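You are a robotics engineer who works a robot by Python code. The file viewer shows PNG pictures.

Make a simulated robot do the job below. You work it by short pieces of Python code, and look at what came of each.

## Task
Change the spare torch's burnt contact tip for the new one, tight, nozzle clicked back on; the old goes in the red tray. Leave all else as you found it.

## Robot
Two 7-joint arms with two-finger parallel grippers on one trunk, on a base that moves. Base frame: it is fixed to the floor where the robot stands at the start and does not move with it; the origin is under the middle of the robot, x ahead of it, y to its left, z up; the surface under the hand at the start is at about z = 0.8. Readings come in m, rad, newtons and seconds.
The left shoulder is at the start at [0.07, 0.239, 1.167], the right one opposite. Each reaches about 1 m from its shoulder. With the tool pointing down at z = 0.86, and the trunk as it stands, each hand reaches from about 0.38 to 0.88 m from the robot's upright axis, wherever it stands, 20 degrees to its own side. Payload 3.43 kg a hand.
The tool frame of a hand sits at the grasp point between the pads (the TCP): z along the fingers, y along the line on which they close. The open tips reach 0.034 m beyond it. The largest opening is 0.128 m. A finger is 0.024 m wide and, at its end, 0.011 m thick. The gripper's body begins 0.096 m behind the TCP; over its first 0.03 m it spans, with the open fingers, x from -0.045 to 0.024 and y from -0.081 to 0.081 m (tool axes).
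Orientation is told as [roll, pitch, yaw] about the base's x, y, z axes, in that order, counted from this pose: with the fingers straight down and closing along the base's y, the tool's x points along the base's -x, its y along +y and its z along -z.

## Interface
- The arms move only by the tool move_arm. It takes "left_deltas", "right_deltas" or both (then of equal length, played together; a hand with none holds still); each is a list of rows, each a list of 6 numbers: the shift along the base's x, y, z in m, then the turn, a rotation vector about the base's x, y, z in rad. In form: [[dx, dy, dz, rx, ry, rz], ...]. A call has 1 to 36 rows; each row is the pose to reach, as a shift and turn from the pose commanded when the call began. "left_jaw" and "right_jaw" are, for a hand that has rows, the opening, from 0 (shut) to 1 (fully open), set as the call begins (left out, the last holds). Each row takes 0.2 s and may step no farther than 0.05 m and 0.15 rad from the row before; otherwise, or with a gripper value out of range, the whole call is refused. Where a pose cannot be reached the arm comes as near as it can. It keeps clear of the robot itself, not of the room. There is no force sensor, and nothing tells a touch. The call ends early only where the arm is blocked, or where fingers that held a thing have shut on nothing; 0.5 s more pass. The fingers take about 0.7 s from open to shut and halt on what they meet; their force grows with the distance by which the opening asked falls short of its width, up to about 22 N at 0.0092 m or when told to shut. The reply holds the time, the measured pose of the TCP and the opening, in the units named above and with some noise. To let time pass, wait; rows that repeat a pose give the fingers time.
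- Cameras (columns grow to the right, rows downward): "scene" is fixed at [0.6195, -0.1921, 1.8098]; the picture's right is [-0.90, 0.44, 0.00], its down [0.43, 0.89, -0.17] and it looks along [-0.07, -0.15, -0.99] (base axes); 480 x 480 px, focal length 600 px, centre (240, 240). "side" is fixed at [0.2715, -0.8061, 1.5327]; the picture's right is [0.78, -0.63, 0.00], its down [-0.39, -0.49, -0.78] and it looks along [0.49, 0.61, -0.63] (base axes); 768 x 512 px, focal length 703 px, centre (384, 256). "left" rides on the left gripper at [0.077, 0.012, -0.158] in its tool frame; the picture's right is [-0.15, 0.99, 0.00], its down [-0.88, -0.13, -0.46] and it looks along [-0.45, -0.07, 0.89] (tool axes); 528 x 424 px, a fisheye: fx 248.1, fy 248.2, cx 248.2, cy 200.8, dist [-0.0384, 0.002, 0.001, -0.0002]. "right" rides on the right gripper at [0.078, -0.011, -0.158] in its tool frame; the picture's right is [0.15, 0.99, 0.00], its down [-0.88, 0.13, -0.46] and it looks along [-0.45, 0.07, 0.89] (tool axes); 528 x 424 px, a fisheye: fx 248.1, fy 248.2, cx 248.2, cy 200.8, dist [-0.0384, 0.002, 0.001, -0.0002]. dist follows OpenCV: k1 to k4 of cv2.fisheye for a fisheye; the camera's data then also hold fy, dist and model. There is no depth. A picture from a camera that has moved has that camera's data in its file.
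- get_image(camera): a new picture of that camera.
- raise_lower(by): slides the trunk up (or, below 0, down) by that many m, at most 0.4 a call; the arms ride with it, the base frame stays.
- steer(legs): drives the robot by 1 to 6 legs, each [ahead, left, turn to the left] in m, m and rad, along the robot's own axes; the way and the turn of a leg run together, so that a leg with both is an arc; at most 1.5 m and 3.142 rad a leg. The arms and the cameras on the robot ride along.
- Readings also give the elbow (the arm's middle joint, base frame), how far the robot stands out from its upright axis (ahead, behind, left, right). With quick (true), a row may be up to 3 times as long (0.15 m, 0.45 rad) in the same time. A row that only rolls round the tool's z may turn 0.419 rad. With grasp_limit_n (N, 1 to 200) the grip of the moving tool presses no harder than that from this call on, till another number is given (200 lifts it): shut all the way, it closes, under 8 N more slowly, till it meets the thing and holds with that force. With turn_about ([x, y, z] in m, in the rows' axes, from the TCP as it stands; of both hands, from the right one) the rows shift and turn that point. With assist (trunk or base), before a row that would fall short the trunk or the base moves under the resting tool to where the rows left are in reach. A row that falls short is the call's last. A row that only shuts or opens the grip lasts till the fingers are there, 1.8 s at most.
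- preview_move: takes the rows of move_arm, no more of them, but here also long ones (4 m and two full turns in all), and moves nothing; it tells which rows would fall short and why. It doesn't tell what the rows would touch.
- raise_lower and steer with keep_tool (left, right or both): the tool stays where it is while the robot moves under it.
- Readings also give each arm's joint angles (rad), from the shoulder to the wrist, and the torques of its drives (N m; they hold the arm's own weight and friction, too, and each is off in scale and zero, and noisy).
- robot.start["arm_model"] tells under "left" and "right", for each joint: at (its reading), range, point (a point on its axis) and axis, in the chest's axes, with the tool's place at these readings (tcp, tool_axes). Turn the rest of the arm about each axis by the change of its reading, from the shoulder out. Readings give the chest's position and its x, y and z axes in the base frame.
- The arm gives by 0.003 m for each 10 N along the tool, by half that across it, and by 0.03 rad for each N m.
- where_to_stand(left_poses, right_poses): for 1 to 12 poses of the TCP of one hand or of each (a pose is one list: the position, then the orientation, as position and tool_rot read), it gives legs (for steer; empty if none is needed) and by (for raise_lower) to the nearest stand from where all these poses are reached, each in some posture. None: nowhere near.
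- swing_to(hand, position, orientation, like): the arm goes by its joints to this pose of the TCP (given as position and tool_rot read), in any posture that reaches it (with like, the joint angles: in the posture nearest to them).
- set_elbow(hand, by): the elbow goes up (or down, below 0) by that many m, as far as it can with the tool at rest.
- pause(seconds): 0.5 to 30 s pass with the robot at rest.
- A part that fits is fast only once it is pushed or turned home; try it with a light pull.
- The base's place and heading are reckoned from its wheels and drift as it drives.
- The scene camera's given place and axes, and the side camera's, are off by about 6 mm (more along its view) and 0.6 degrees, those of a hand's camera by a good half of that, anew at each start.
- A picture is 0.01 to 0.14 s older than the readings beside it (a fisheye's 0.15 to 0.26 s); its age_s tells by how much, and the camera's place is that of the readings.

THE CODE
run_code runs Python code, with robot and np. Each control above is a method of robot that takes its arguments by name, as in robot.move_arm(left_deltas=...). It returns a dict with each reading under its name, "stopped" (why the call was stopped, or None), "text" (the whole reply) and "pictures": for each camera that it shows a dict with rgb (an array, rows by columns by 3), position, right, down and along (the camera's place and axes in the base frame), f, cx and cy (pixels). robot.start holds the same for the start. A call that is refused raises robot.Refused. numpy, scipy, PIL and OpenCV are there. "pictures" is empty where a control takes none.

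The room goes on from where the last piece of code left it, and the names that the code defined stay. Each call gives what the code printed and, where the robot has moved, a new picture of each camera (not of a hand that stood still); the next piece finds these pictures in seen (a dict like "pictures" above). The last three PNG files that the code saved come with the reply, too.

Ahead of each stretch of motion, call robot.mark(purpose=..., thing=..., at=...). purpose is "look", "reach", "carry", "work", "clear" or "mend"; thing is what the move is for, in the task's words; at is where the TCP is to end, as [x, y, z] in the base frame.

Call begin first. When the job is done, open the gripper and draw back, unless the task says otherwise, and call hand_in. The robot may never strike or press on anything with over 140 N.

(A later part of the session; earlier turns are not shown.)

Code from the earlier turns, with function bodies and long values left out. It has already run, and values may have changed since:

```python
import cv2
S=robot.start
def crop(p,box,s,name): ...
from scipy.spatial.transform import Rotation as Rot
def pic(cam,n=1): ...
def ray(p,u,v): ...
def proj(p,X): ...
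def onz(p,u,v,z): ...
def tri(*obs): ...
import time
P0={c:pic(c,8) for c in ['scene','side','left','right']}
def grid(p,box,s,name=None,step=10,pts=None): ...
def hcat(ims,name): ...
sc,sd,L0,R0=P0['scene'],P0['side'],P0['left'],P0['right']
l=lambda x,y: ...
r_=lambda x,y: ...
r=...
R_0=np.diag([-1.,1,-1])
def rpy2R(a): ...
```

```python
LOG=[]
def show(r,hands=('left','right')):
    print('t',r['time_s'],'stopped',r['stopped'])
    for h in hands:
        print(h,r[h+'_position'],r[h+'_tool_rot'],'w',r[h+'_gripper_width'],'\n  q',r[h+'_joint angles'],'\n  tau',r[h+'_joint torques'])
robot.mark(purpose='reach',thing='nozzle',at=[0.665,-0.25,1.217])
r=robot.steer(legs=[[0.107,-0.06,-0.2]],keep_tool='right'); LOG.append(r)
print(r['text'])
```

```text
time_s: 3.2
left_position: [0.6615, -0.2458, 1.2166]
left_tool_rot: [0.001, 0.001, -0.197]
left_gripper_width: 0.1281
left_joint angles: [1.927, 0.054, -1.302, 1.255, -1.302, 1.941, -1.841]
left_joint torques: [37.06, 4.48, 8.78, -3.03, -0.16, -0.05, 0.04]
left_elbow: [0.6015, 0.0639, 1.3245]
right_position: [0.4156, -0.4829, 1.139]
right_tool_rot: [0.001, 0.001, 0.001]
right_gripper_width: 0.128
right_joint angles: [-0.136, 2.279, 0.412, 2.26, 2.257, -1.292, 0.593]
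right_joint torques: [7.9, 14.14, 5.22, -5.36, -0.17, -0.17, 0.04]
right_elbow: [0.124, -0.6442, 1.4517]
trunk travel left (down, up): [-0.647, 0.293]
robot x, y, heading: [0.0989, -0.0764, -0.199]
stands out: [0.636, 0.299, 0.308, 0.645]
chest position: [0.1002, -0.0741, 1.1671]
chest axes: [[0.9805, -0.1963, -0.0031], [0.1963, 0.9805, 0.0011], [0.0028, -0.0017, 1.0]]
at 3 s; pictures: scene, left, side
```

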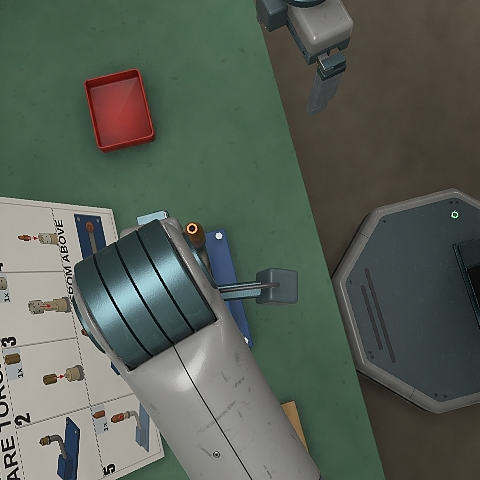

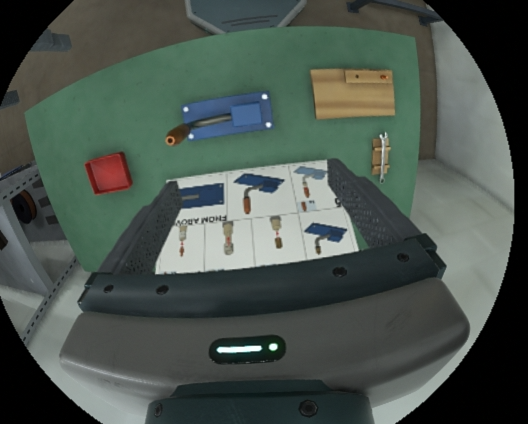

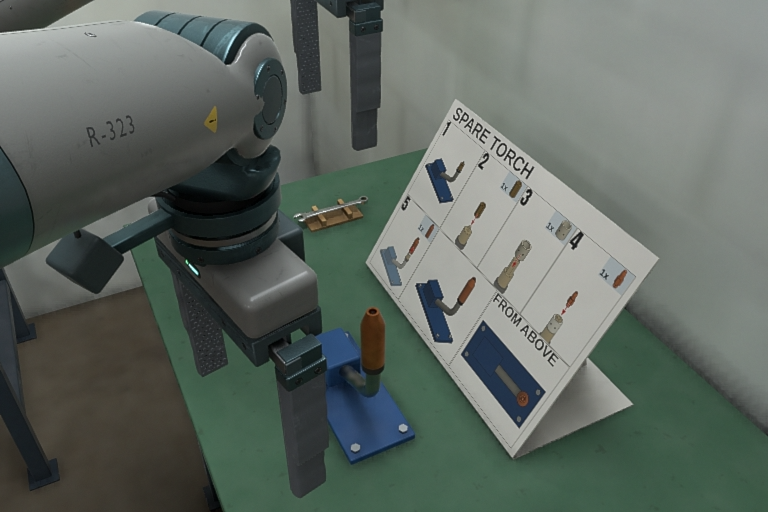

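```python
V={}   # named views: picture + reading
def view(name,cams,n=6):
    for c in cams:
        p=pic(c,n); p['r']=LOG[-1]; p['cam']=c
        if c in cmd: p['cmd']=(cmd[c][0].copy(),cmd[c][1].copy())
        V[name+'_'+c]=p
def Yaw(y): return rpy2R([0,0,y])
cmd={'left':[np.array([0.6615,-0.2458,1.2166]),Yaw(-0.199)],'right':[np.array([0.416,-0.483,1.1385]),Yaw(0)]}
view('s1',['left','right','side','scene'])
def smooth(n): 
    t=np.arange(1,n+1)/n; return 0.5*t+0.5*(3*t**2-2*t**3)
def seg(a,b,v=0.04,w=0.12,n=None,ease=True):
    rv=Rot.from_matrix(b[1]@a[1].T).as_rotvec()
    k=1.25 if ease else 1
    if n is None: n=int(max(1,np.ceil(k*np.linalg.norm(np.array(b[0])-a[0])/v),np.ceil(k*np.linalg.norm(rv)/w)))
    ts=smooth(n) if ease else np.arange(1,n+1)/n
    return [(a[0]+t*(np.array(b[0])-a[0]),Rot.from_rotvec(t*rv).as_matrix()@a[1]) for t in ts]
def rows(h,path):
    p0,Rm=cmd[h]; out=[]; prev=np.zeros(3)
    for p,Q in path:
        rv=Rot.from_matrix(Q@Rm.T).as_rotvec(); a=np.linalg.norm(rv)
        if a>1e-6:
            alt=rv*(a-2*np.pi)/a
            if np.linalg.norm(alt-prev)<np.linalg.norm(rv-prev): rv=alt
        prev=rv
        out.append([float(x) for x in np.r_[np.array(p)-p0,rv]])
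    return out
def play(left=None,right=None,quiet=False,**kw):
    ps={h:list(p) for h,p in (('left',left),('right',right)) if p is not None}
    n=max(len(p) for p in ps.values())
    for h in ps: ps[h]+= [ps[h][-1]]*(n-len(ps[h]))
    r=robot.move_arm(**{h+'_deltas':rows(h,p) for h,p in ps.items()},**kw)
    for h,p in ps.items(): cmd[h]=[np.array(p[-1][0],float),p[-1][1]]
    r['cmd']={h:(cmd[h][0].copy(),cmd[h][1].copy()) for h in cmd}
    LOG.append(r)
    for h in ps:
        e=np.array(r[h+'_position'])-cmd[h][0]; er=Rot.from_matrix(rpy2R(r[h+'_tool_rot'])@cmd[h][1].T).as_rotvec()
        if not quiet: print(h,'t',r['time_s'],'cmd',cmd[h][0],'err mm',(e*1e3).round(1),'mrad',(er*1e3).round(0),'w',r[h+'_gripper_width'],'\n   q',r[h+'_joint angles'],'tau',r[h+'_joint torques'])
    if r['stopped']: print('STOPPED',r['stopped'],r['text'])
    return r
robot.mark(purpose='reach',thing='nozzle',at=[0.616,-0.358,0.98])
r=play(left=seg(cmd['left'],([0.616,-0.358,1.065],Yaw(0.6)),v=0.045,w=0.14),left_jaw=0.5)
view('s2',['left','side'])
```

```text
left t 6.0 cmd [ 0.616 -0.358  1.065] err mm [1.1 0.8 1.6] mrad [4. 3. 4.] w 0.0639 
   q [1.866, -0.138, -1.602, 1.26, -1.272, 1.593, -0.946] tau [38.4, 7.39, 10.02, -2.75, 0.09, 0.06, -0.03]
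at 6 s; pictures: scene, left, side
```

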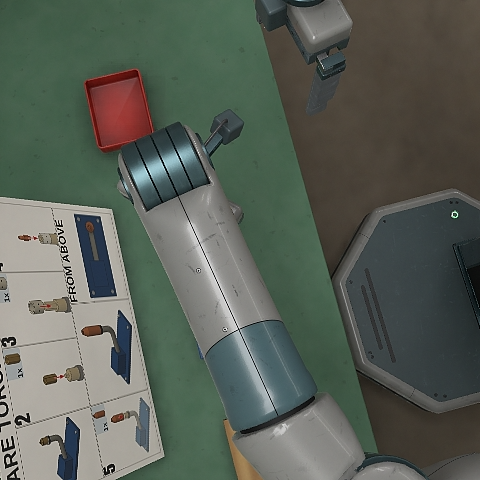

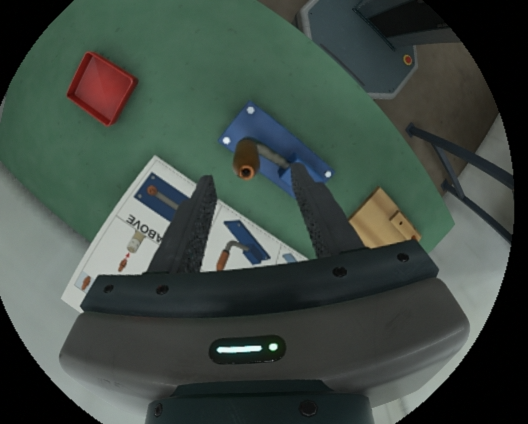

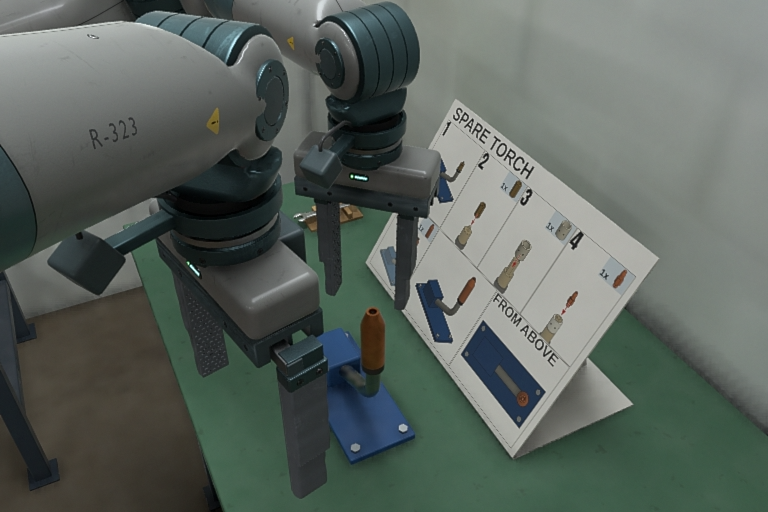

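```python
for c in P0: 
    P0[c]['r']=S; P0[c]['cam']=c; V['s0_'+c]=P0[c]
grid(V['s2_left'],(140,90,350,210),7,'a.png')
grid(V['s1_left'],(155,60,405,190),6,'b.png')
hcat([grid(V['s2_side'],(315,270,425,330),7),grid(V['s1_side'],(290,70,390,160),7)],'c.png')
```

```text
at 6 s; pictures: a.png, b.png, c.png
```

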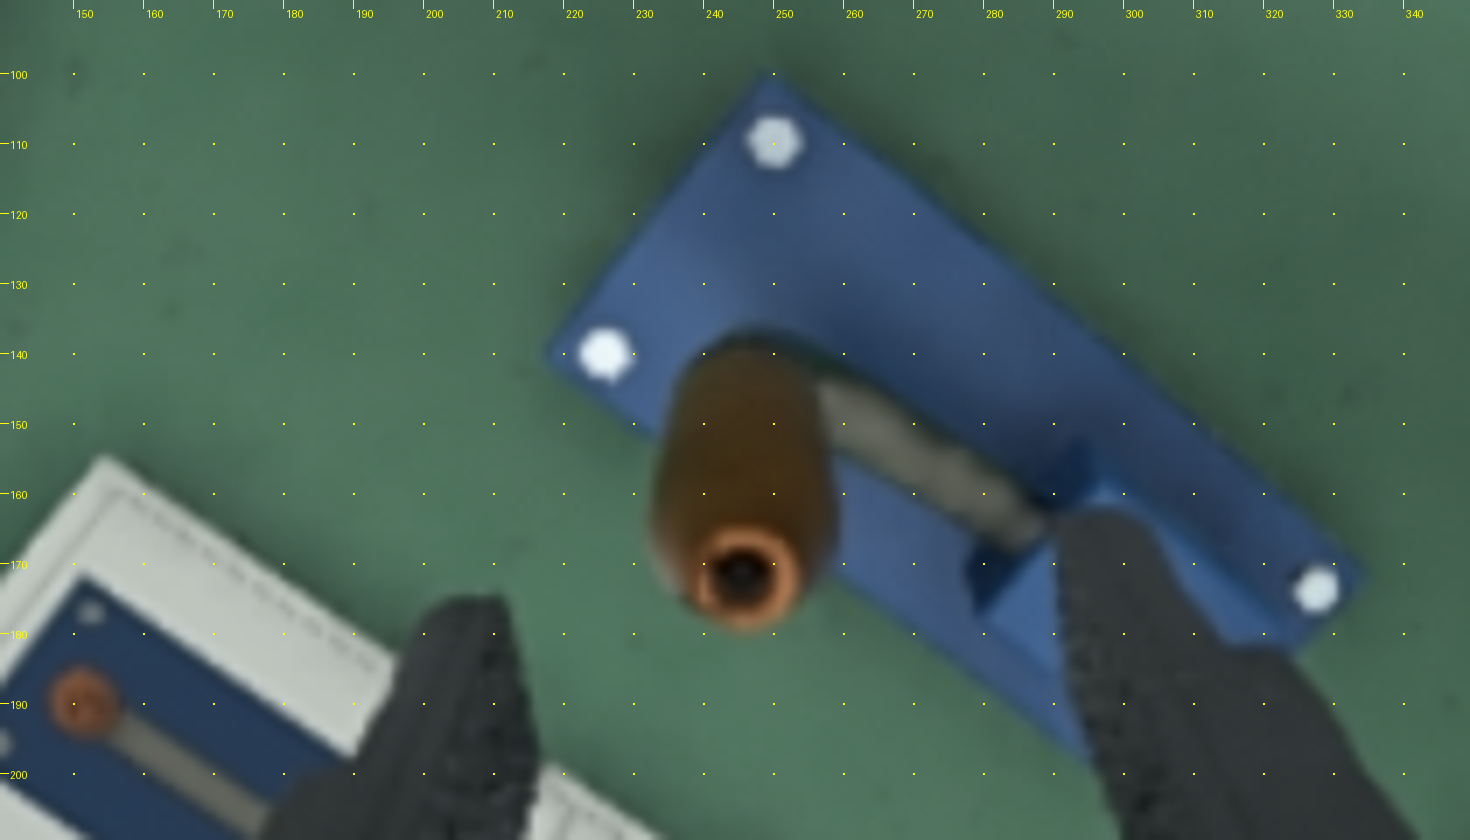

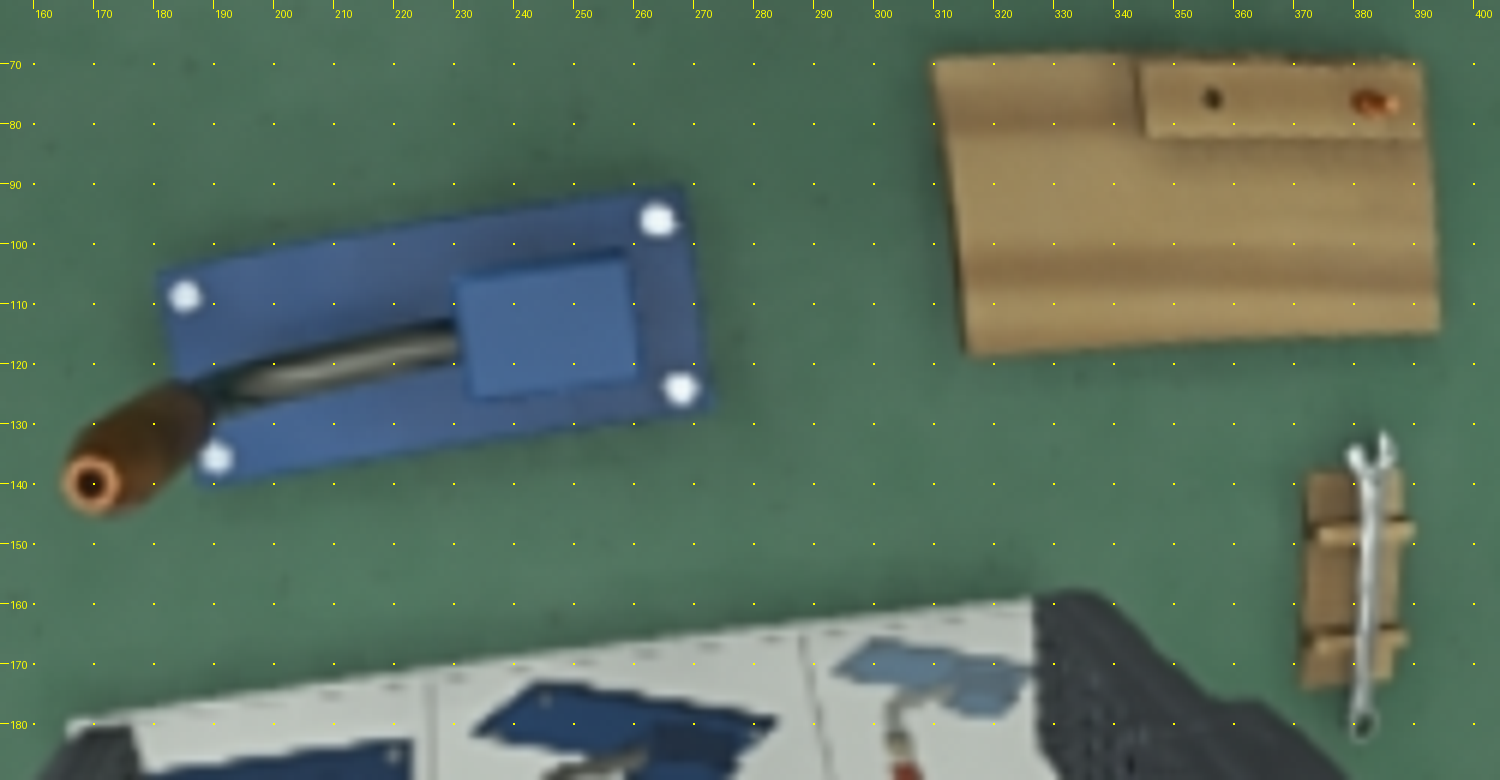

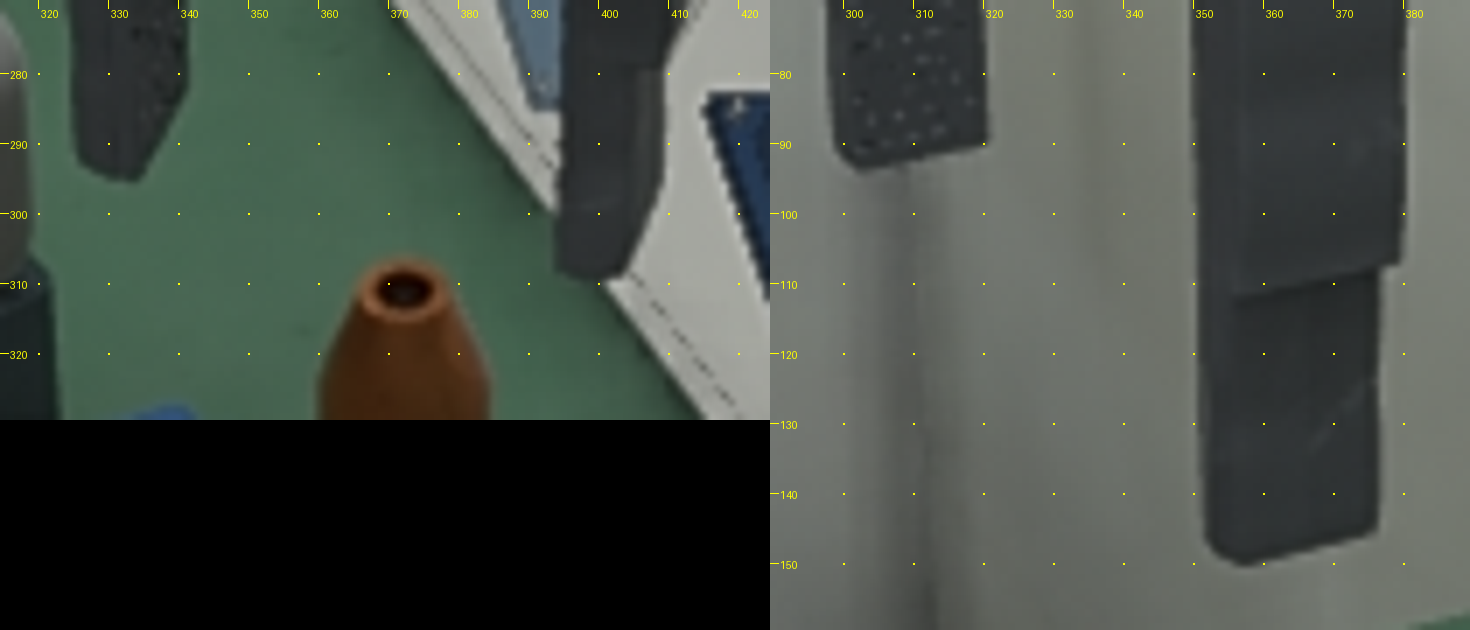

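```python
def camR(p): 
    M=np.array([p['right'],p['down'],p['along']]).T; U,_,W=np.linalg.svd(M); return U@W
for k,p in V.items():
    h=p['cam']
    if h in cmd:
        r=p['r'];T=np.array(r[h+'_position']);Rm=rpy2R(r[h+'_tool_rot'])
        print(k,Rm.T@(p['position']-T),Rot.from_matrix(Rm.T@camR(p)).as_rotvec(),p['position'])
print(LOG[-1]['pictures'].keys(), seen['left']['position'])
AM=S['arm_model']
def fk(h,q,chest=None):
    m=AM[h];Rm=np.eye(3);t=np.zeros(3);J=[]
    for i in range(7):
        a=np.array(m['axis'][i]);a/=np.linalg.norm(a);pt=np.array(m['point'][i])
        J.append((Rm@a,Rm@pt+t))
        Q=Rot.from_rotvec(a*(q[i]-m['at'][i])).as_matrix()
        t=t+Rm@(pt-Q@pt);Rm=Rm@Q
    p=Rm@np.array(m['tcp'])+t;Rt=Rm@np.array(m['tool_axes']).T
    if chest is not None:
        C=np.array(chest['chest axes']).T;c=np.array(chest['chest position'])
        p=C@p+c;Rt=C@Rt;J=[(C@a,C@x+c) for a,x in J]
    Jm=np.array([np.r_[np.cross(a,p-x),a] for a,x in J]).T
    return p,Rt,Jm
for r in [S]+LOG:
    for h in cmd:
        p,Rt,J=fk(h,r[h+'_joint angles'],r); print(h,p-r[h+'_position'],Rot.from_matrix(Rt@rpy2R(r[h+'_tool_rot']).T).as_rotvec(),r[h+'_position'],r['chest position'])
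```

```text
s1_left [ 0.0789  0.0115 -0.159 ] [-0.35   -0.4056  1.6835] [ 0.5865 -0.2193  1.3757]
s1_right [ 0.0772 -0.0108 -0.1581] [-0.3915 -0.3353  1.3944] [ 0.3386 -0.4939  1.2972]
s2_left [ 0.08    0.0119 -0.1577] [-0.3506 -0.4062  1.6837] [ 0.5449 -0.3935  1.2244]
s0_left [ 0.0777  0.0119 -0.1576] [-0.3491 -0.4073  1.6831] [ 0.5098 -0.05    1.3744]
s0_right [ 0.0775 -0.0111 -0.1589] [-0.3901 -0.3361  1.3939] [ 0.3397 -0.4942  1.2967]
dict_keys([]) [ 0.5449 -0.3935  1.2244]
left [-0.0041  0.0018  0.0018] [-0.0035 -0.0045 -0.0027] [0.5874, -0.0614, 1.2167] [0.0037, -0.0027, 1.1663]
right [-0.0035  0.0027  0.0027] [-0.0002 -0.003   0.0017] [0.4171, -0.483, 1.1377] [0.0037, -0.0027, 1.1663]
left [-0.0049  0.0018  0.0029] [-0.0023 -0.0015 -0.0001] [0.6615, -0.2458, 1.2166] [0.1002, -0.0741, 1.1671]
right [-0.0042  0.0026  0.0027] [-0.0013 -0.0032 -0.0004] [0.4156, -0.4829, 1.139] [0.1002, -0.0741, 1.1671]
left [-0.0033  0.0022  0.0025] [-0.0036 -0.0044 -0.0026] [0.6171, -0.3572, 1.0666] [0.1016, -0.074, 1.1667]
right [-0.0024  0.0037  0.0023] [-0.0021 -0.0027  0.0028] [0.4153, -0.4835, 1.1384] [0.1016, -0.074, 1.1667]
at 6 s; pictures: none, as the robot has not moved
```

```python
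from scipy.optimize import least_squares
NOM={'left':(np.array([0.0774,0.0118,-0.158]),Rot.from_rotvec([-0.3499,-0.4064,1.6834]).as_matrix()),
     'right':(np.array([0.0776,-0.0112,-0.1582]),Rot.from_rotvec([-0.3908,-0.3357,1.3941]).as_matrix())}
def blob(p,u,v,rad=6,ch=0,sign=1):
    im=p['rgb'][...,ch].astype(float)*sign
    for it in range(3):
        yy,xx=np.mgrid[int(v)-rad-1:int(v)+rad+3,int(u)-rad-1:int(u)+rad+3]
        a=im[yy,xx];m=np.hypot(xx-u,yy-v)<=rad
        bg=np.median(a[(~m)&(np.hypot(xx-u,yy-v)<=rad+1.5)]);hi=np.sort(a[m])[-4]
        w=np.clip(((a-bg)/(hi-bg)-0.3)/0.4,0,1)*m
        u,v=(w*xx).sum()/w.sum(),(w*yy).sum()/w.sum()
    return u,v
OBS={}  # (view,landmark)->(u,v,sigma)
def ob(view,lm,u,v,s=0.4): OBS[(view,lm)]=(u,v,s)
def obb(view,lm,u,v,rad=6): 
    u2,v2=blob(V[view],u,v,rad); OBS[(view,lm)]=(u2,v2,0.2)
for vw,l_ in {'s0_scene':[(218.3,235.3),(180.5,244.7),(244.2,340.3),(205.1,350.1)],'s0_side':[(355,446.7),(402.8,427.3)],
  's0_left':[(126.2,142.3),None,(193.9,142.3),(194,168.5)],'s0_right':[(284.9,203.4),(272.8,227.2)],'s1_right':[(286,205),(274,229)],
  's1_left':[(185.2,108.8),(190.5,135.7),(264,96),(268,124)],'s2_left':[(250.1,109.8),(225.9,140),(327.6,173.7)]}.items():
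    for i,q in enumerate(l_):
        if q: obb(vw,'b%d'%(i+1),*q,rad=7 if 'side' in vw else 5)
ob('s0_scene','noz',191.6,227.8,.25);ob('s0_side','noz',372.1,310.8,.25);ob('s0_left','noz',92.3,186.0);ob('s1_left','noz',169.6,139.9,.25);ob('s2_left','noz',245.8,171.8,.3)
ob('s0_scene','cBR',111.7,208.3,.6);ob('s0_side','cBR',512.8,458.5,.8);ob('s0_left','cBR',107.5,198,.6);ob('s0_right','cBR',221,246.3,.6);ob('s2_left','cBR',154.3,154.2,.6);ob('s1_left','cBR',165.5,179.5,.6)
ob('s0_scene','cBL',164.1,455.5,.6);ob('s0_side','cBL',365.2,261.8,.8);ob('s0_left','cBL',251.3,207.3,.6)
for vw,q in {'s0_scene':(302,473),'s0_left':(290.8,133.4),'s0_right':(413.5,237.3),'s1_left':(356.6,75.8),'s2_left':(401,222)}.items():
    try: q=blob(V[vw],*q,rad=3,sign=-1)
    except Exception as e: print(e)
    ob(vw,'hole',*q,.3)
ob('s0_left','ring',302.4,234.5,.5);ob('s0_side','ring',363.1,198.1,.4);ob('s1_left','ring',381.5,180.1,.5)
ob('s0_left','brd',241.2,170,.6);ob('s0_scene','brd',223.2,420.4,.6);ob('s1_left','brd',315.3,118.5,.6)
# fingertip inner corners: ('F',hand,sx,sy)
ob('s0_left',('F','left',1,-1),176.2,180.2,.5);ob('s0_left',('F','left',-1,-1),182.5,203,.7);ob('s0_left',('F','left',1,1),326.7,158.8,.5);ob('s0_left',('F','left',-1,1),327.3,183.5,.7)
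ob('s2_left',('F','left',1,-1),211.3,174.5,.5);ob('s2_left',('F','left',-1,-1),216.8,198.5,.7);ob('s2_left',('F','left',1,1),290.3,162.6,.5);ob('s2_left',('F','left',-1,1),292,188,.8)
ob('s0_right',('F','right',1,-1),168.3,153.5,.5);ob('s0_right',('F','right',-1,-1),167.7,180,.7);ob('s0_right',('F','right',1,1),324.9,175.6,.5);ob('s0_right',('F','right',-1,1),318.4,200,.7)
ob('s2_side',('F','left',1,1),334.2,295.6,.5);ob('s2_side',('F','left',-1,1),341.5,281.5,.6);ob('s2_side',('F','left',1,-1),393.7,308.2,.5)
ob('s1_side',('F','left',1,1),302.5,94,.7);ob('s1_side',('F','left',-1,1),321,90,.5)
def meas_pose(vw,h):
    p=V[vw];r=p['r'];T=np.array(r[h+'_position']);Rm=rpy2R(r[h+'_tool_rot'])
    k=vw.rsplit('_',1)[0]+'_'+h
    if k in V:
        q=V[k];R2=camR(q)@NOM[h][1].T;Rm=Rot.from_matrix([Rm,R2]).mean().as_matrix()
        T=(T+q['position']-Rm@NOM[h][0])/2
    return T,Rm
CAL={}
def rv2R(v): return cv2.Rodrigues(np.array(v,float))[0]
_mp={}
def tool(st,h,C=None):
    C=CAL if C is None else C
    if (st,h) not in _mp: _mp[(st,h)]=meas_pose([k for k in V if k.rsplit('_',1)[0]==st][0],h)
    T,Rm=_mp[(st,h)]
    d=C.get(('pose',st,h))
    if d is not None: T=T+d[:3];Rm=rv2R(d[3:])@Rm
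    if st=='s0':
        d=C['drift'];Q=rv2R([0,0,d[2]]);T=Q@T+[d[0],d[1],0];Rm=Q@Rm
    return T,Rm
def camat(h,T,Rm,C=None):
    C=CAL if C is None else C;d=C[('cam',h)];q=dict(V['s0_'+h])
    M=Rm@rv2R(d[3:])@NOM[h][1];q['position']=T+Rm@(NOM[h][0]+d[:3]);q['right'],q['down'],q['along']=M.T
    return q
def cam(vw,C=None):
    C=CAL if C is None else C
    p=V[vw];st,c=vw.rsplit('_',1);d=C[('cam',c)];q=dict(p)
    if c in cmd:
        T,Rm=tool(st,c,C);M=Rm@rv2R(d[3:])@NOM[c][1];q['position']=T+Rm@(NOM[c][0]+d[:3])
    else:
        if 'M' not in p: p['M']=camR(p)
        M=rv2R(d[3:])@p['M'];q['position']=p['position']+d[:3]
    q['right'],q['down'],q['along']=M.T
    return q
EXTRA=[]
def BA(verbose=True):
    sig={'drift':np.array([.01,.01,.02]),'fing':np.array([.001,.001,.001,.02])}
    for c in ['scene','side']: sig[('cam',c)]=np.array([.007]*3+[.01]*3)
    for c in cmd: sig[('cam',c)]=np.array([.004]*3+[.007]*3)
    for k in sig: CAL.setdefault(k,np.zeros(len(sig[k])))
    for (vw,lm) in OBS:
        st,c=vw.rsplit('_',1)
        if c in cmd: sig[('pose',st,c)]=np.array([.0004]*3+[.001]*3)
        if isinstance(lm,tuple): sig[('pose',st,lm[1])]=np.array([.0004]*3+[.001]*3)
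        else:
            sig[lm]=np.ones(3)*100
            if lm not in CAL: CAL[lm]=tri(*[(cam(a),*o[:2]) for (a,b),o in OBS.items() if b==lm])[0]
    for k in sig: CAL.setdefault(k,np.zeros(len(sig[k])))
    keys=list(sig);ix=np.cumsum([0]+[len(sig[k]) for k in keys]);sg=np.concatenate([sig[k] for k in keys])
    def un(x): return {k:x[ix[i]:ix[i+1]] for i,k in enumerate(keys)}
    def res(x,raw=False):
        C=un(x);cs={};out=[]
        for (vw,lm),(u,v,s) in OBS.items():
            if vw not in cs: cs[vw]=cam(vw,C)
            if isinstance(lm,tuple):
                _,h,sx,sy=lm;T,Rm=tool(vw.rsplit('_',1)[0],h,C);f=C['fing'];w=V[vw]['r'][h+'_gripper_width']
                X=T+Rm@np.array([sx*(.012+f[0]),sy*(w/2*(1+f[3])+f[1]),.034+f[2]])
            else: X=C[lm]
            out.append((proj(cs[vw],X)-[u,v])/(1 if raw else s))
        if raw: return out
        return np.concatenate(out+[x/sg]+[np.atleast_1d(e(C)) for e in EXTRA])
    s=least_squares(res,np.concatenate([CAL[k] for k in keys]),x_scale=1e-3,loss='soft_l1',f_scale=2.0,max_nfev=15)
    CAL.update(un(s.x));sd_=un(np.sqrt(np.diag(np.linalg.inv(s.jac.T@s.jac))))
    if verbose:
        for k in keys:
            if k[0]!='pose': print(k,CAL[k],'+-',(sd_[k]*1e3).round(2))
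        for (k,o),e in zip(OBS.items(),res(s.x,True)):
            if np.abs(e).max()>2*o[2]: print('  resid',k,e.round(2))
        print('cost',s.cost,len(OBS))
t=time.time();BA();print(time.time()-t); print(tool('s2','left'))
```

```text
drift [0.0012 0.001  0.0027] +- [1.01 1.52 2.25]
fing [-0.0005  0.0012 -0.0001 -0.0021] +- [ 0.17  0.42  0.95 10.64]
('cam', 'scene') [ 0.0007  0.0022  0.0051 -0.0083 -0.0066 -0.0016] +- [2.54 2.63 2.42 2.86 2.91 2.69]
('cam', 'side') [ 0.005   0.0012  0.0014 -0.0015 -0.007   0.0024] +- [2.26 2.45 2.77 3.16 3.04 2.73]
('cam', 'left') [ 0.0014 -0.0026 -0.0015  0.0025  0.0056  0.0042] +- [0.77 0.53 1.38 2.01 2.39 2.23]
('cam', 'right') [-0.0049  0.0031  0.0053  0.0037  0.0032  0.0041] +- [0.77 0.66 1.66 2.76 3.03 2.25]
b1 [ 0.5814 -0.3743  0.8139] +- [0.74 0.63 1.75]
b2 [ 0.646  -0.3882  0.8141] +- [0.76 0.64 1.85]
b3 [ 0.6195 -0.1971  0.8146] +- [0.85 0.78 1.82]
b4 [ 0.6841 -0.2109  0.8141] +- [0.88 0.81 2.57]
noz [ 0.6175 -0.3633  1.0124] +- [0.52 0.46 1.23]
cBR [ 0.7265 -0.5015  0.8035] +- [1.16 0.95 2.44]
cBL [ 0.8156 -0.0896  0.8058] +- [1.48 1.42 3.24]
hole [0.6299 0.0284 0.822 ] +- [1.21 1.26 2.23]
ring [0.9097 0.0392 0.8246] +- [2.42 2.44 3.91]
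brd [ 0.7065 -0.0982  0.8085] +- [1.51 1.28 5.73]
cost 15.947537444083984 62
2.1303555965423584
(array([ 0.6159, -0.3578,  1.0665]), array([[-0.8232, -0.5677, -0.0027],
       [-0.5677,  0.8232,  0.0044],
       [-0.0003,  0.0052, -1.    ]]))
at 6 s; pictures: none, as the robot has not moved
```

```python
robot.mark(purpose='reach',thing='nozzle',at=[0.6174,-0.3635,0.984])
a=(np.array([0.6174,-0.3635,1.04]),Yaw(0.6)); b=(np.array([0.6174,-0.3635,0.984]),Yaw(0.6))
r=play(left=[a]+seg(a,b,v=0.025))
view('s3',['left','side'])
c=cam('s3_left'); print([proj(c,CAL[k]) for k in ['noz','b1','b2','b3']])
hcat([grid(c,(195,80,310,235),6,pts=proj(c,[CAL[k] for k in ['noz','b1','b2','b3']])),grid(V['s3_side'],(315,290,425,400),7)],'a.png')
```

```text
left t 7.3 cmd [ 0.6174 -0.3635  0.984 ] err mm [-0.6  3.8  1.1] mrad [7. 2. 3.] w 0.0639 
   q [1.759, -0.138, -1.672, 1.307, -1.356, 1.501, -0.913] tau [37.49, 5.02, 10.18, -2.82, -0.09, -0.08, 0.14]
[array([248.7693, 217.7093]), array([252.3927, 115.8834]), array([222.7923, 153.2383]), array([343.6479, 192.5953])]
at 7 s; pictures: scene, left, side, a.png
```

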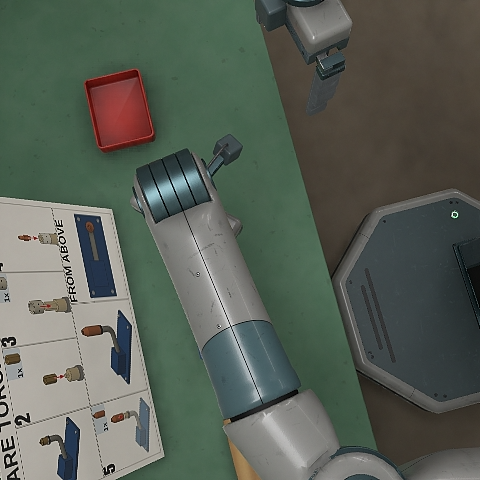

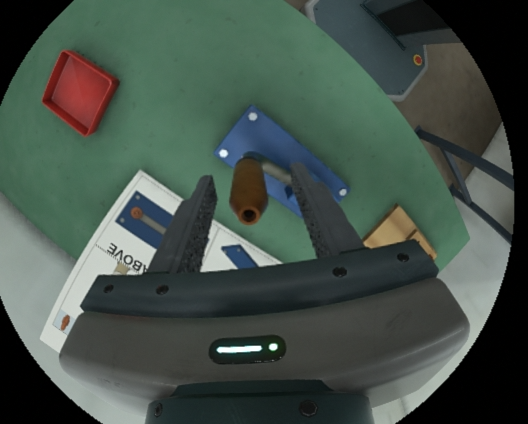

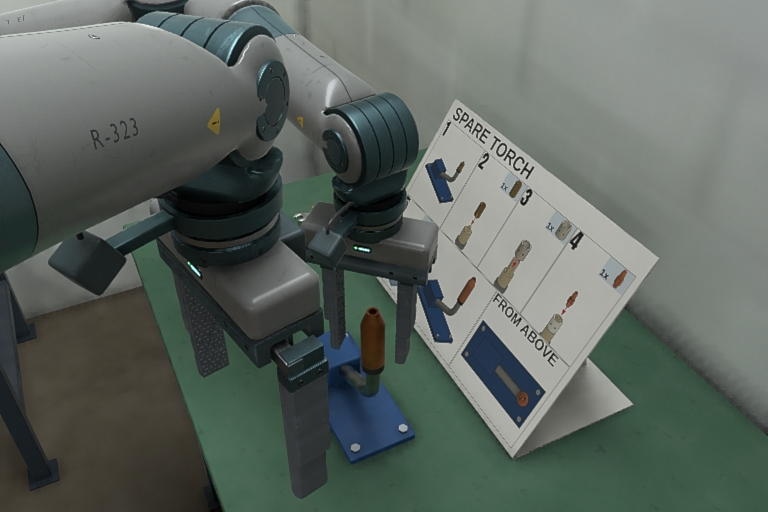

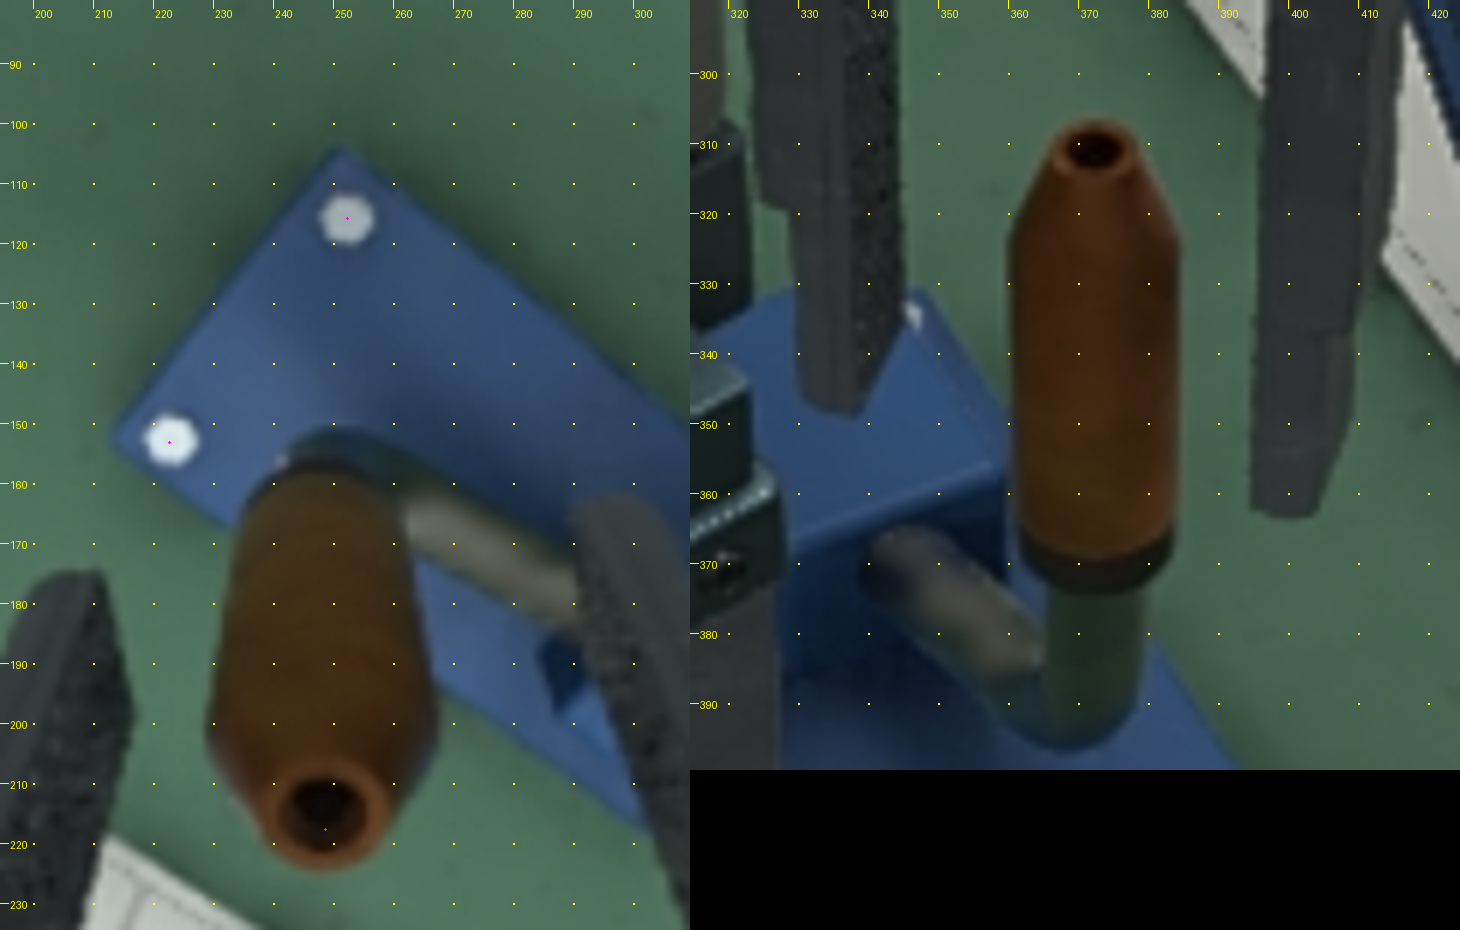

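```python
def autob(vw,names,rad=7):
    c=cam(vw)
    for k in names: obb(vw,k,*proj(c,CAL[k]),rad=rad)
autob('s3_left',['b1','b2','b3'])
ob('s3_left','noz',248.2,215.2,.3)
ob('s3_side',('F','left',1,1),338.8,349.4,.5);ob('s3_side',('F','left',1,-1),394.3,362.3,.5)
BA()
def st(s,h):
    T,Rm=tool(s,h); c=V[s+'_'+h]['cmd'] if s+'_'+h in V else cmd[h]
    print(s,h,'T',T,'rpy',Rot.from_matrix(Rm@R_0).as_euler('xyz'),'T-cmd mm',((T-c[0])*1e3).round(1))
for s in ['s1','s2','s3']: st(s,'left')
print(meas_pose('s3_left','left')[0])
```

```text
drift [0.001  0.0012 0.0029] +- [0.99 1.5  2.2 ]
fing [-0.0004  0.001   0.0001  0.0089] +- [ 0.16  0.41  0.95 10.31]
('cam', 'scene') [ 0.0005  0.001   0.0077 -0.0066 -0.0064 -0.0013] +- [2.46 2.58 2.33 2.72 2.71 2.67]
('cam', 'side') [ 0.0049 -0.0012  0.0003  0.0012 -0.007   0.0033] +- [2.2  2.31 2.54 2.9  2.76 2.68]
('cam', 'left') [ 0.002  -0.0028 -0.0032  0.0015  0.006   0.0035] +- [0.7  0.48 1.27 1.72 2.14 2.22]
('cam', 'right') [-0.0046  0.0032  0.0038  0.0046  0.0047  0.0043] +- [0.7  0.63 1.59 2.58 2.69 2.22]
b1 [ 0.581  -0.3743  0.8137] +- [0.56 0.5  1.55]
b2 [ 0.6456 -0.3882  0.8139] +- [0.58 0.51 1.64]
b3 [ 0.6192 -0.1967  0.8129] +- [0.71 0.66 1.58]
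b4 [ 0.6838 -0.2104  0.8135] +- [0.76 0.7  2.46]
noz [ 0.6171 -0.3638  1.0121] +- [0.44 0.37 1.18]
cBR [ 0.7263 -0.5017  0.8033] +- [1.03 0.84 2.24]
cBL [ 0.8156 -0.0887  0.8056] +- [1.41 1.34 3.1 ]
hole [0.6294 0.0296 0.8217] +- [1.14 1.16 2.07]
ring [0.9099 0.0407 0.8246] +- [2.33 2.33 3.72]
brd [ 0.7063 -0.0973  0.8079] +- [1.45 1.19 5.66]
cost 26.553342097315177 68
s1 left T [ 0.661  -0.2457  1.217 ] rpy [ 0.0016  0.0011 -0.1968] T-cmd mm [-0.5  0.1  0.4]
s2 left T [ 0.6158 -0.3579  1.0661] rpy [ 0.005  -0.0005  0.6037] T-cmd mm [-0.2  0.1  1.1]
s3 left T [ 0.6167 -0.36    0.9857] rpy [ 0.0069 -0.0006  0.604 ] T-cmd mm [-0.7  3.5  1.7]
[ 0.6167 -0.3602  0.9851]
at 7 s; pictures: none, as the robot has not moved
```

```python
TL=rv2R([-0.004,0,0])
r=play(left=[(np.array([0.6176,-0.3658,0.984]),TL@Yaw(0.6))]*2,left_jaw=0.3)
view('s4',['left'],3); print(meas_pose('s4_left','left')[0])
```

```text
left t 8.1 cmd [ 0.6176 -0.3658  0.984 ] err mm [-0.8  1.4  1.5] mrad [-2.  3.  2.] w 0.0382 
   q [1.758, -0.14, -1.672, 1.306, -1.361, 1.492, -0.913] tau [37.27, 4.76, 10.39, -2.83, 0.11, 0.09, -0.03]
[ 0.6161 -0.3644  0.986 ]
at 8 s; pictures: scene, left, side
```

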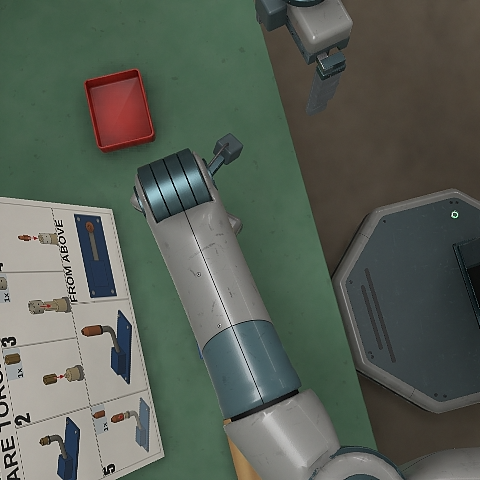

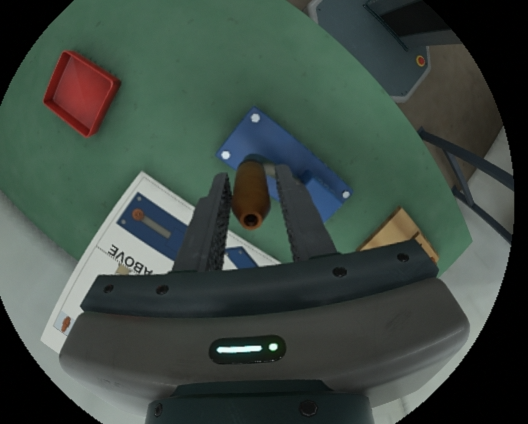

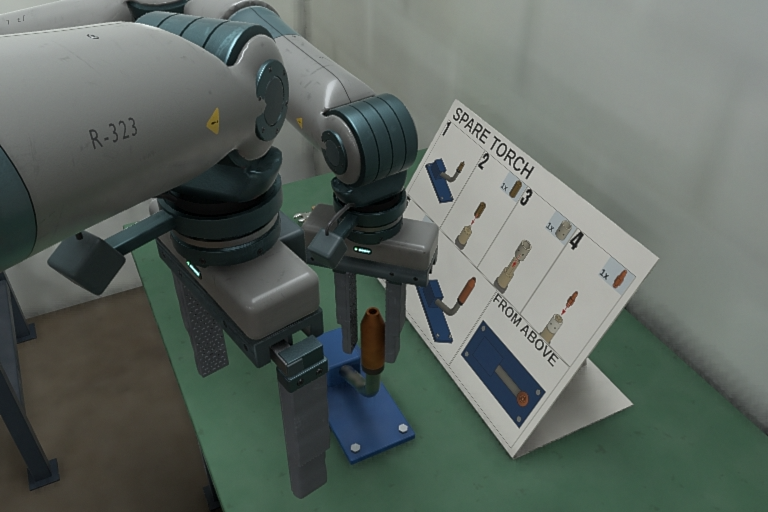

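```python
r=play(left=[(np.array([0.618,-0.3650,0.984]),TL@Yaw(0.6))],left_jaw=0)
view('s5',['left','side'],4); print(meas_pose('s5_left','left')[0])
robot.mark(purpose='work',thing='nozzle',at=[0.618,-0.365,1.085])
r=play(left=[(np.array([0.618,-0.3650,0.984+d]),TL@Yaw(0.6)) for d in (0.003,0.007,0.012,0.018,0.025)])
view('s6',['left','side'],4); print(meas_pose('s6_left','left')[0])
hcat([grid(V['s5_left'],(215,140,295,240),6),grid(V['s6_left'],(215,140,295,240),6),grid(V['s6_side'],(335,280,410,400),6)],'a.png')
```

```text
left t 9.0 cmd [ 0.618 -0.365  0.984] err mm [-0.9  0.4  0.8] mrad [-1.  0.  3.] w 0.0276 
   q [1.758, -0.141, -1.672, 1.302, -1.361, 1.492, -0.915] tau [36.09, 5.36, 9.41, -0.69, 0.6, 0.52, 0.12]
[ 0.6175 -0.3642  0.9857]
left t 10.6 cmd [ 0.618 -0.365  1.009] err mm [-1.4  1.2  4. ] mrad [1. 1. 3.] w 0.0276 
   q [1.796, -0.143, -1.648, 1.286, -1.328, 1.525, -0.927] tau [37.4, 5.15, 10.63, -2.19, -0.04, -0.05, 0.08]
[ 0.6168 -0.3649  1.0132]
at 11 s; pictures: scene, left, side, a.png
```

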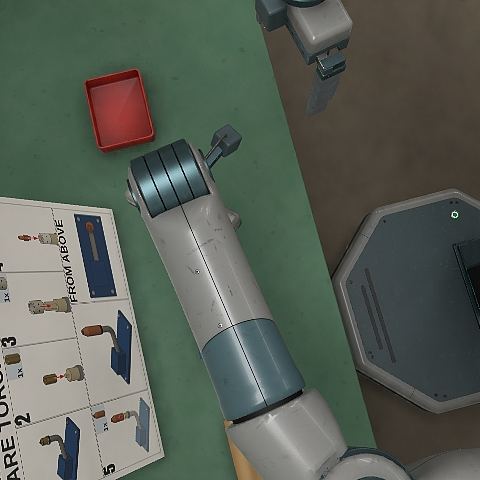

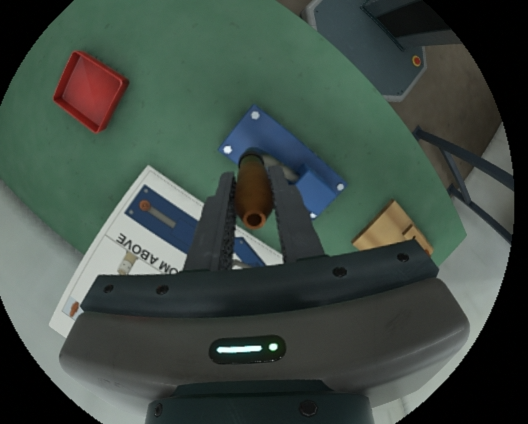

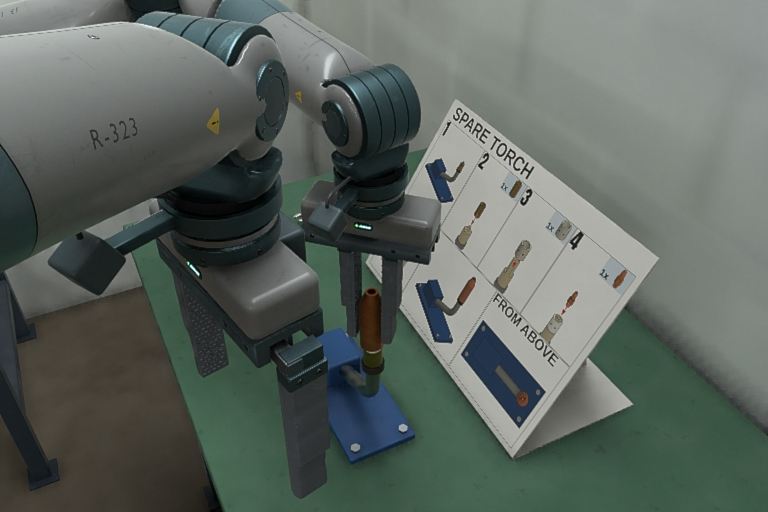

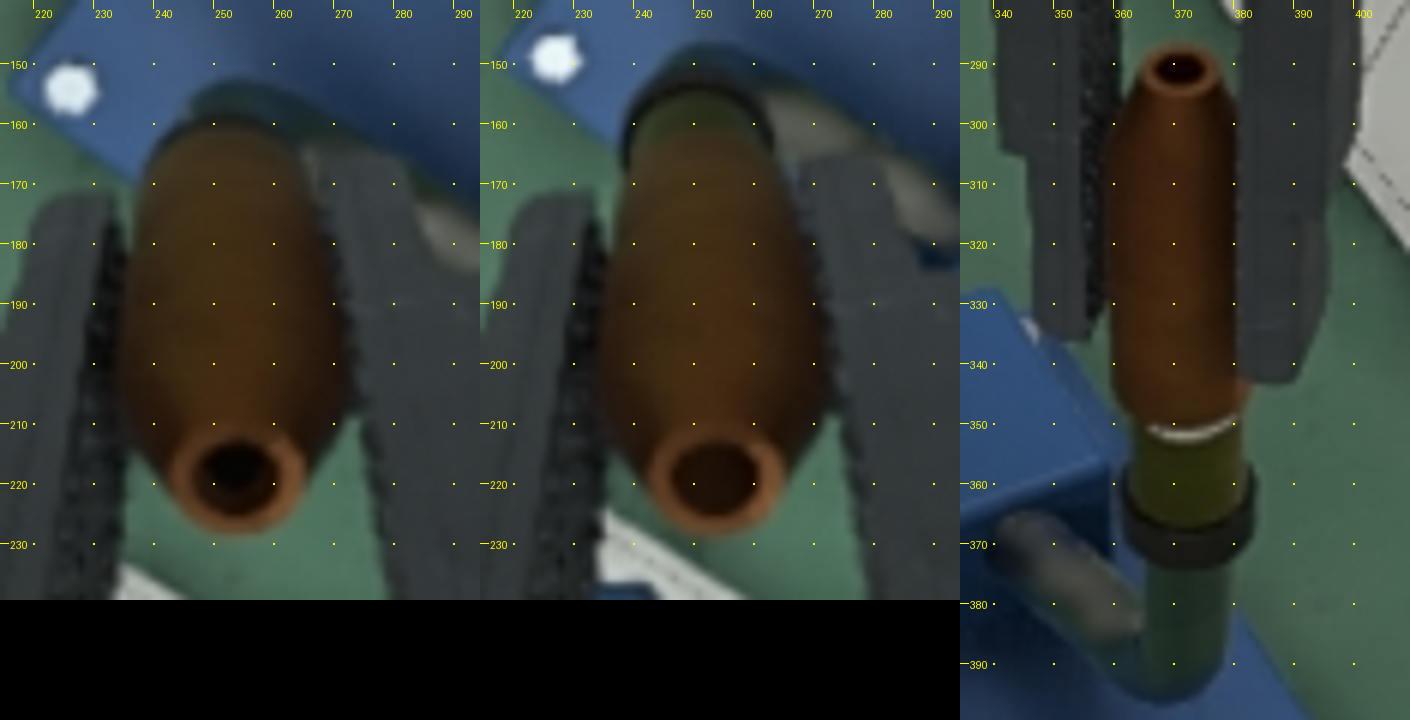

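```python
print([x['chest position'] for x in LOG])
r=play(left=seg(cmd['left'],([0.6183,-0.3645,1.09],TL@Yaw(0.6)),v=0.02))
view('s7',['left','side'],8); print(meas_pose('s7_left','left')[0])
hcat([grid(V['s7_left'],(215,120,295,240),7),grid(V['s7_side'],(340,280,405,400),8)],'a.png')
```

```text
[[0.1002, -0.0741, 1.1671], [0.1016, -0.074, 1.1667], [0.1018, -0.0743, 1.1667], [0.1016, -0.0741, 1.1667], [0.1014, -0.0753, 1.1667], [0.1018, -0.0741, 1.1662]]
left t 12.4 cmd [ 0.6183 -0.3645  1.09  ] err mm [-2.7 -0.3 -0.5] mrad [-1.  2.  2.] w 0.0276 
   q [1.89, -0.154, -1.574, 1.215, -1.257, 1.625, -0.963] tau [38.04, 7.22, 10.13, -4.14, 0.03, -0.02, 0.0]
[ 0.6149 -0.3653  1.0891]
at 12 s; pictures: scene, left, side, a.png
```

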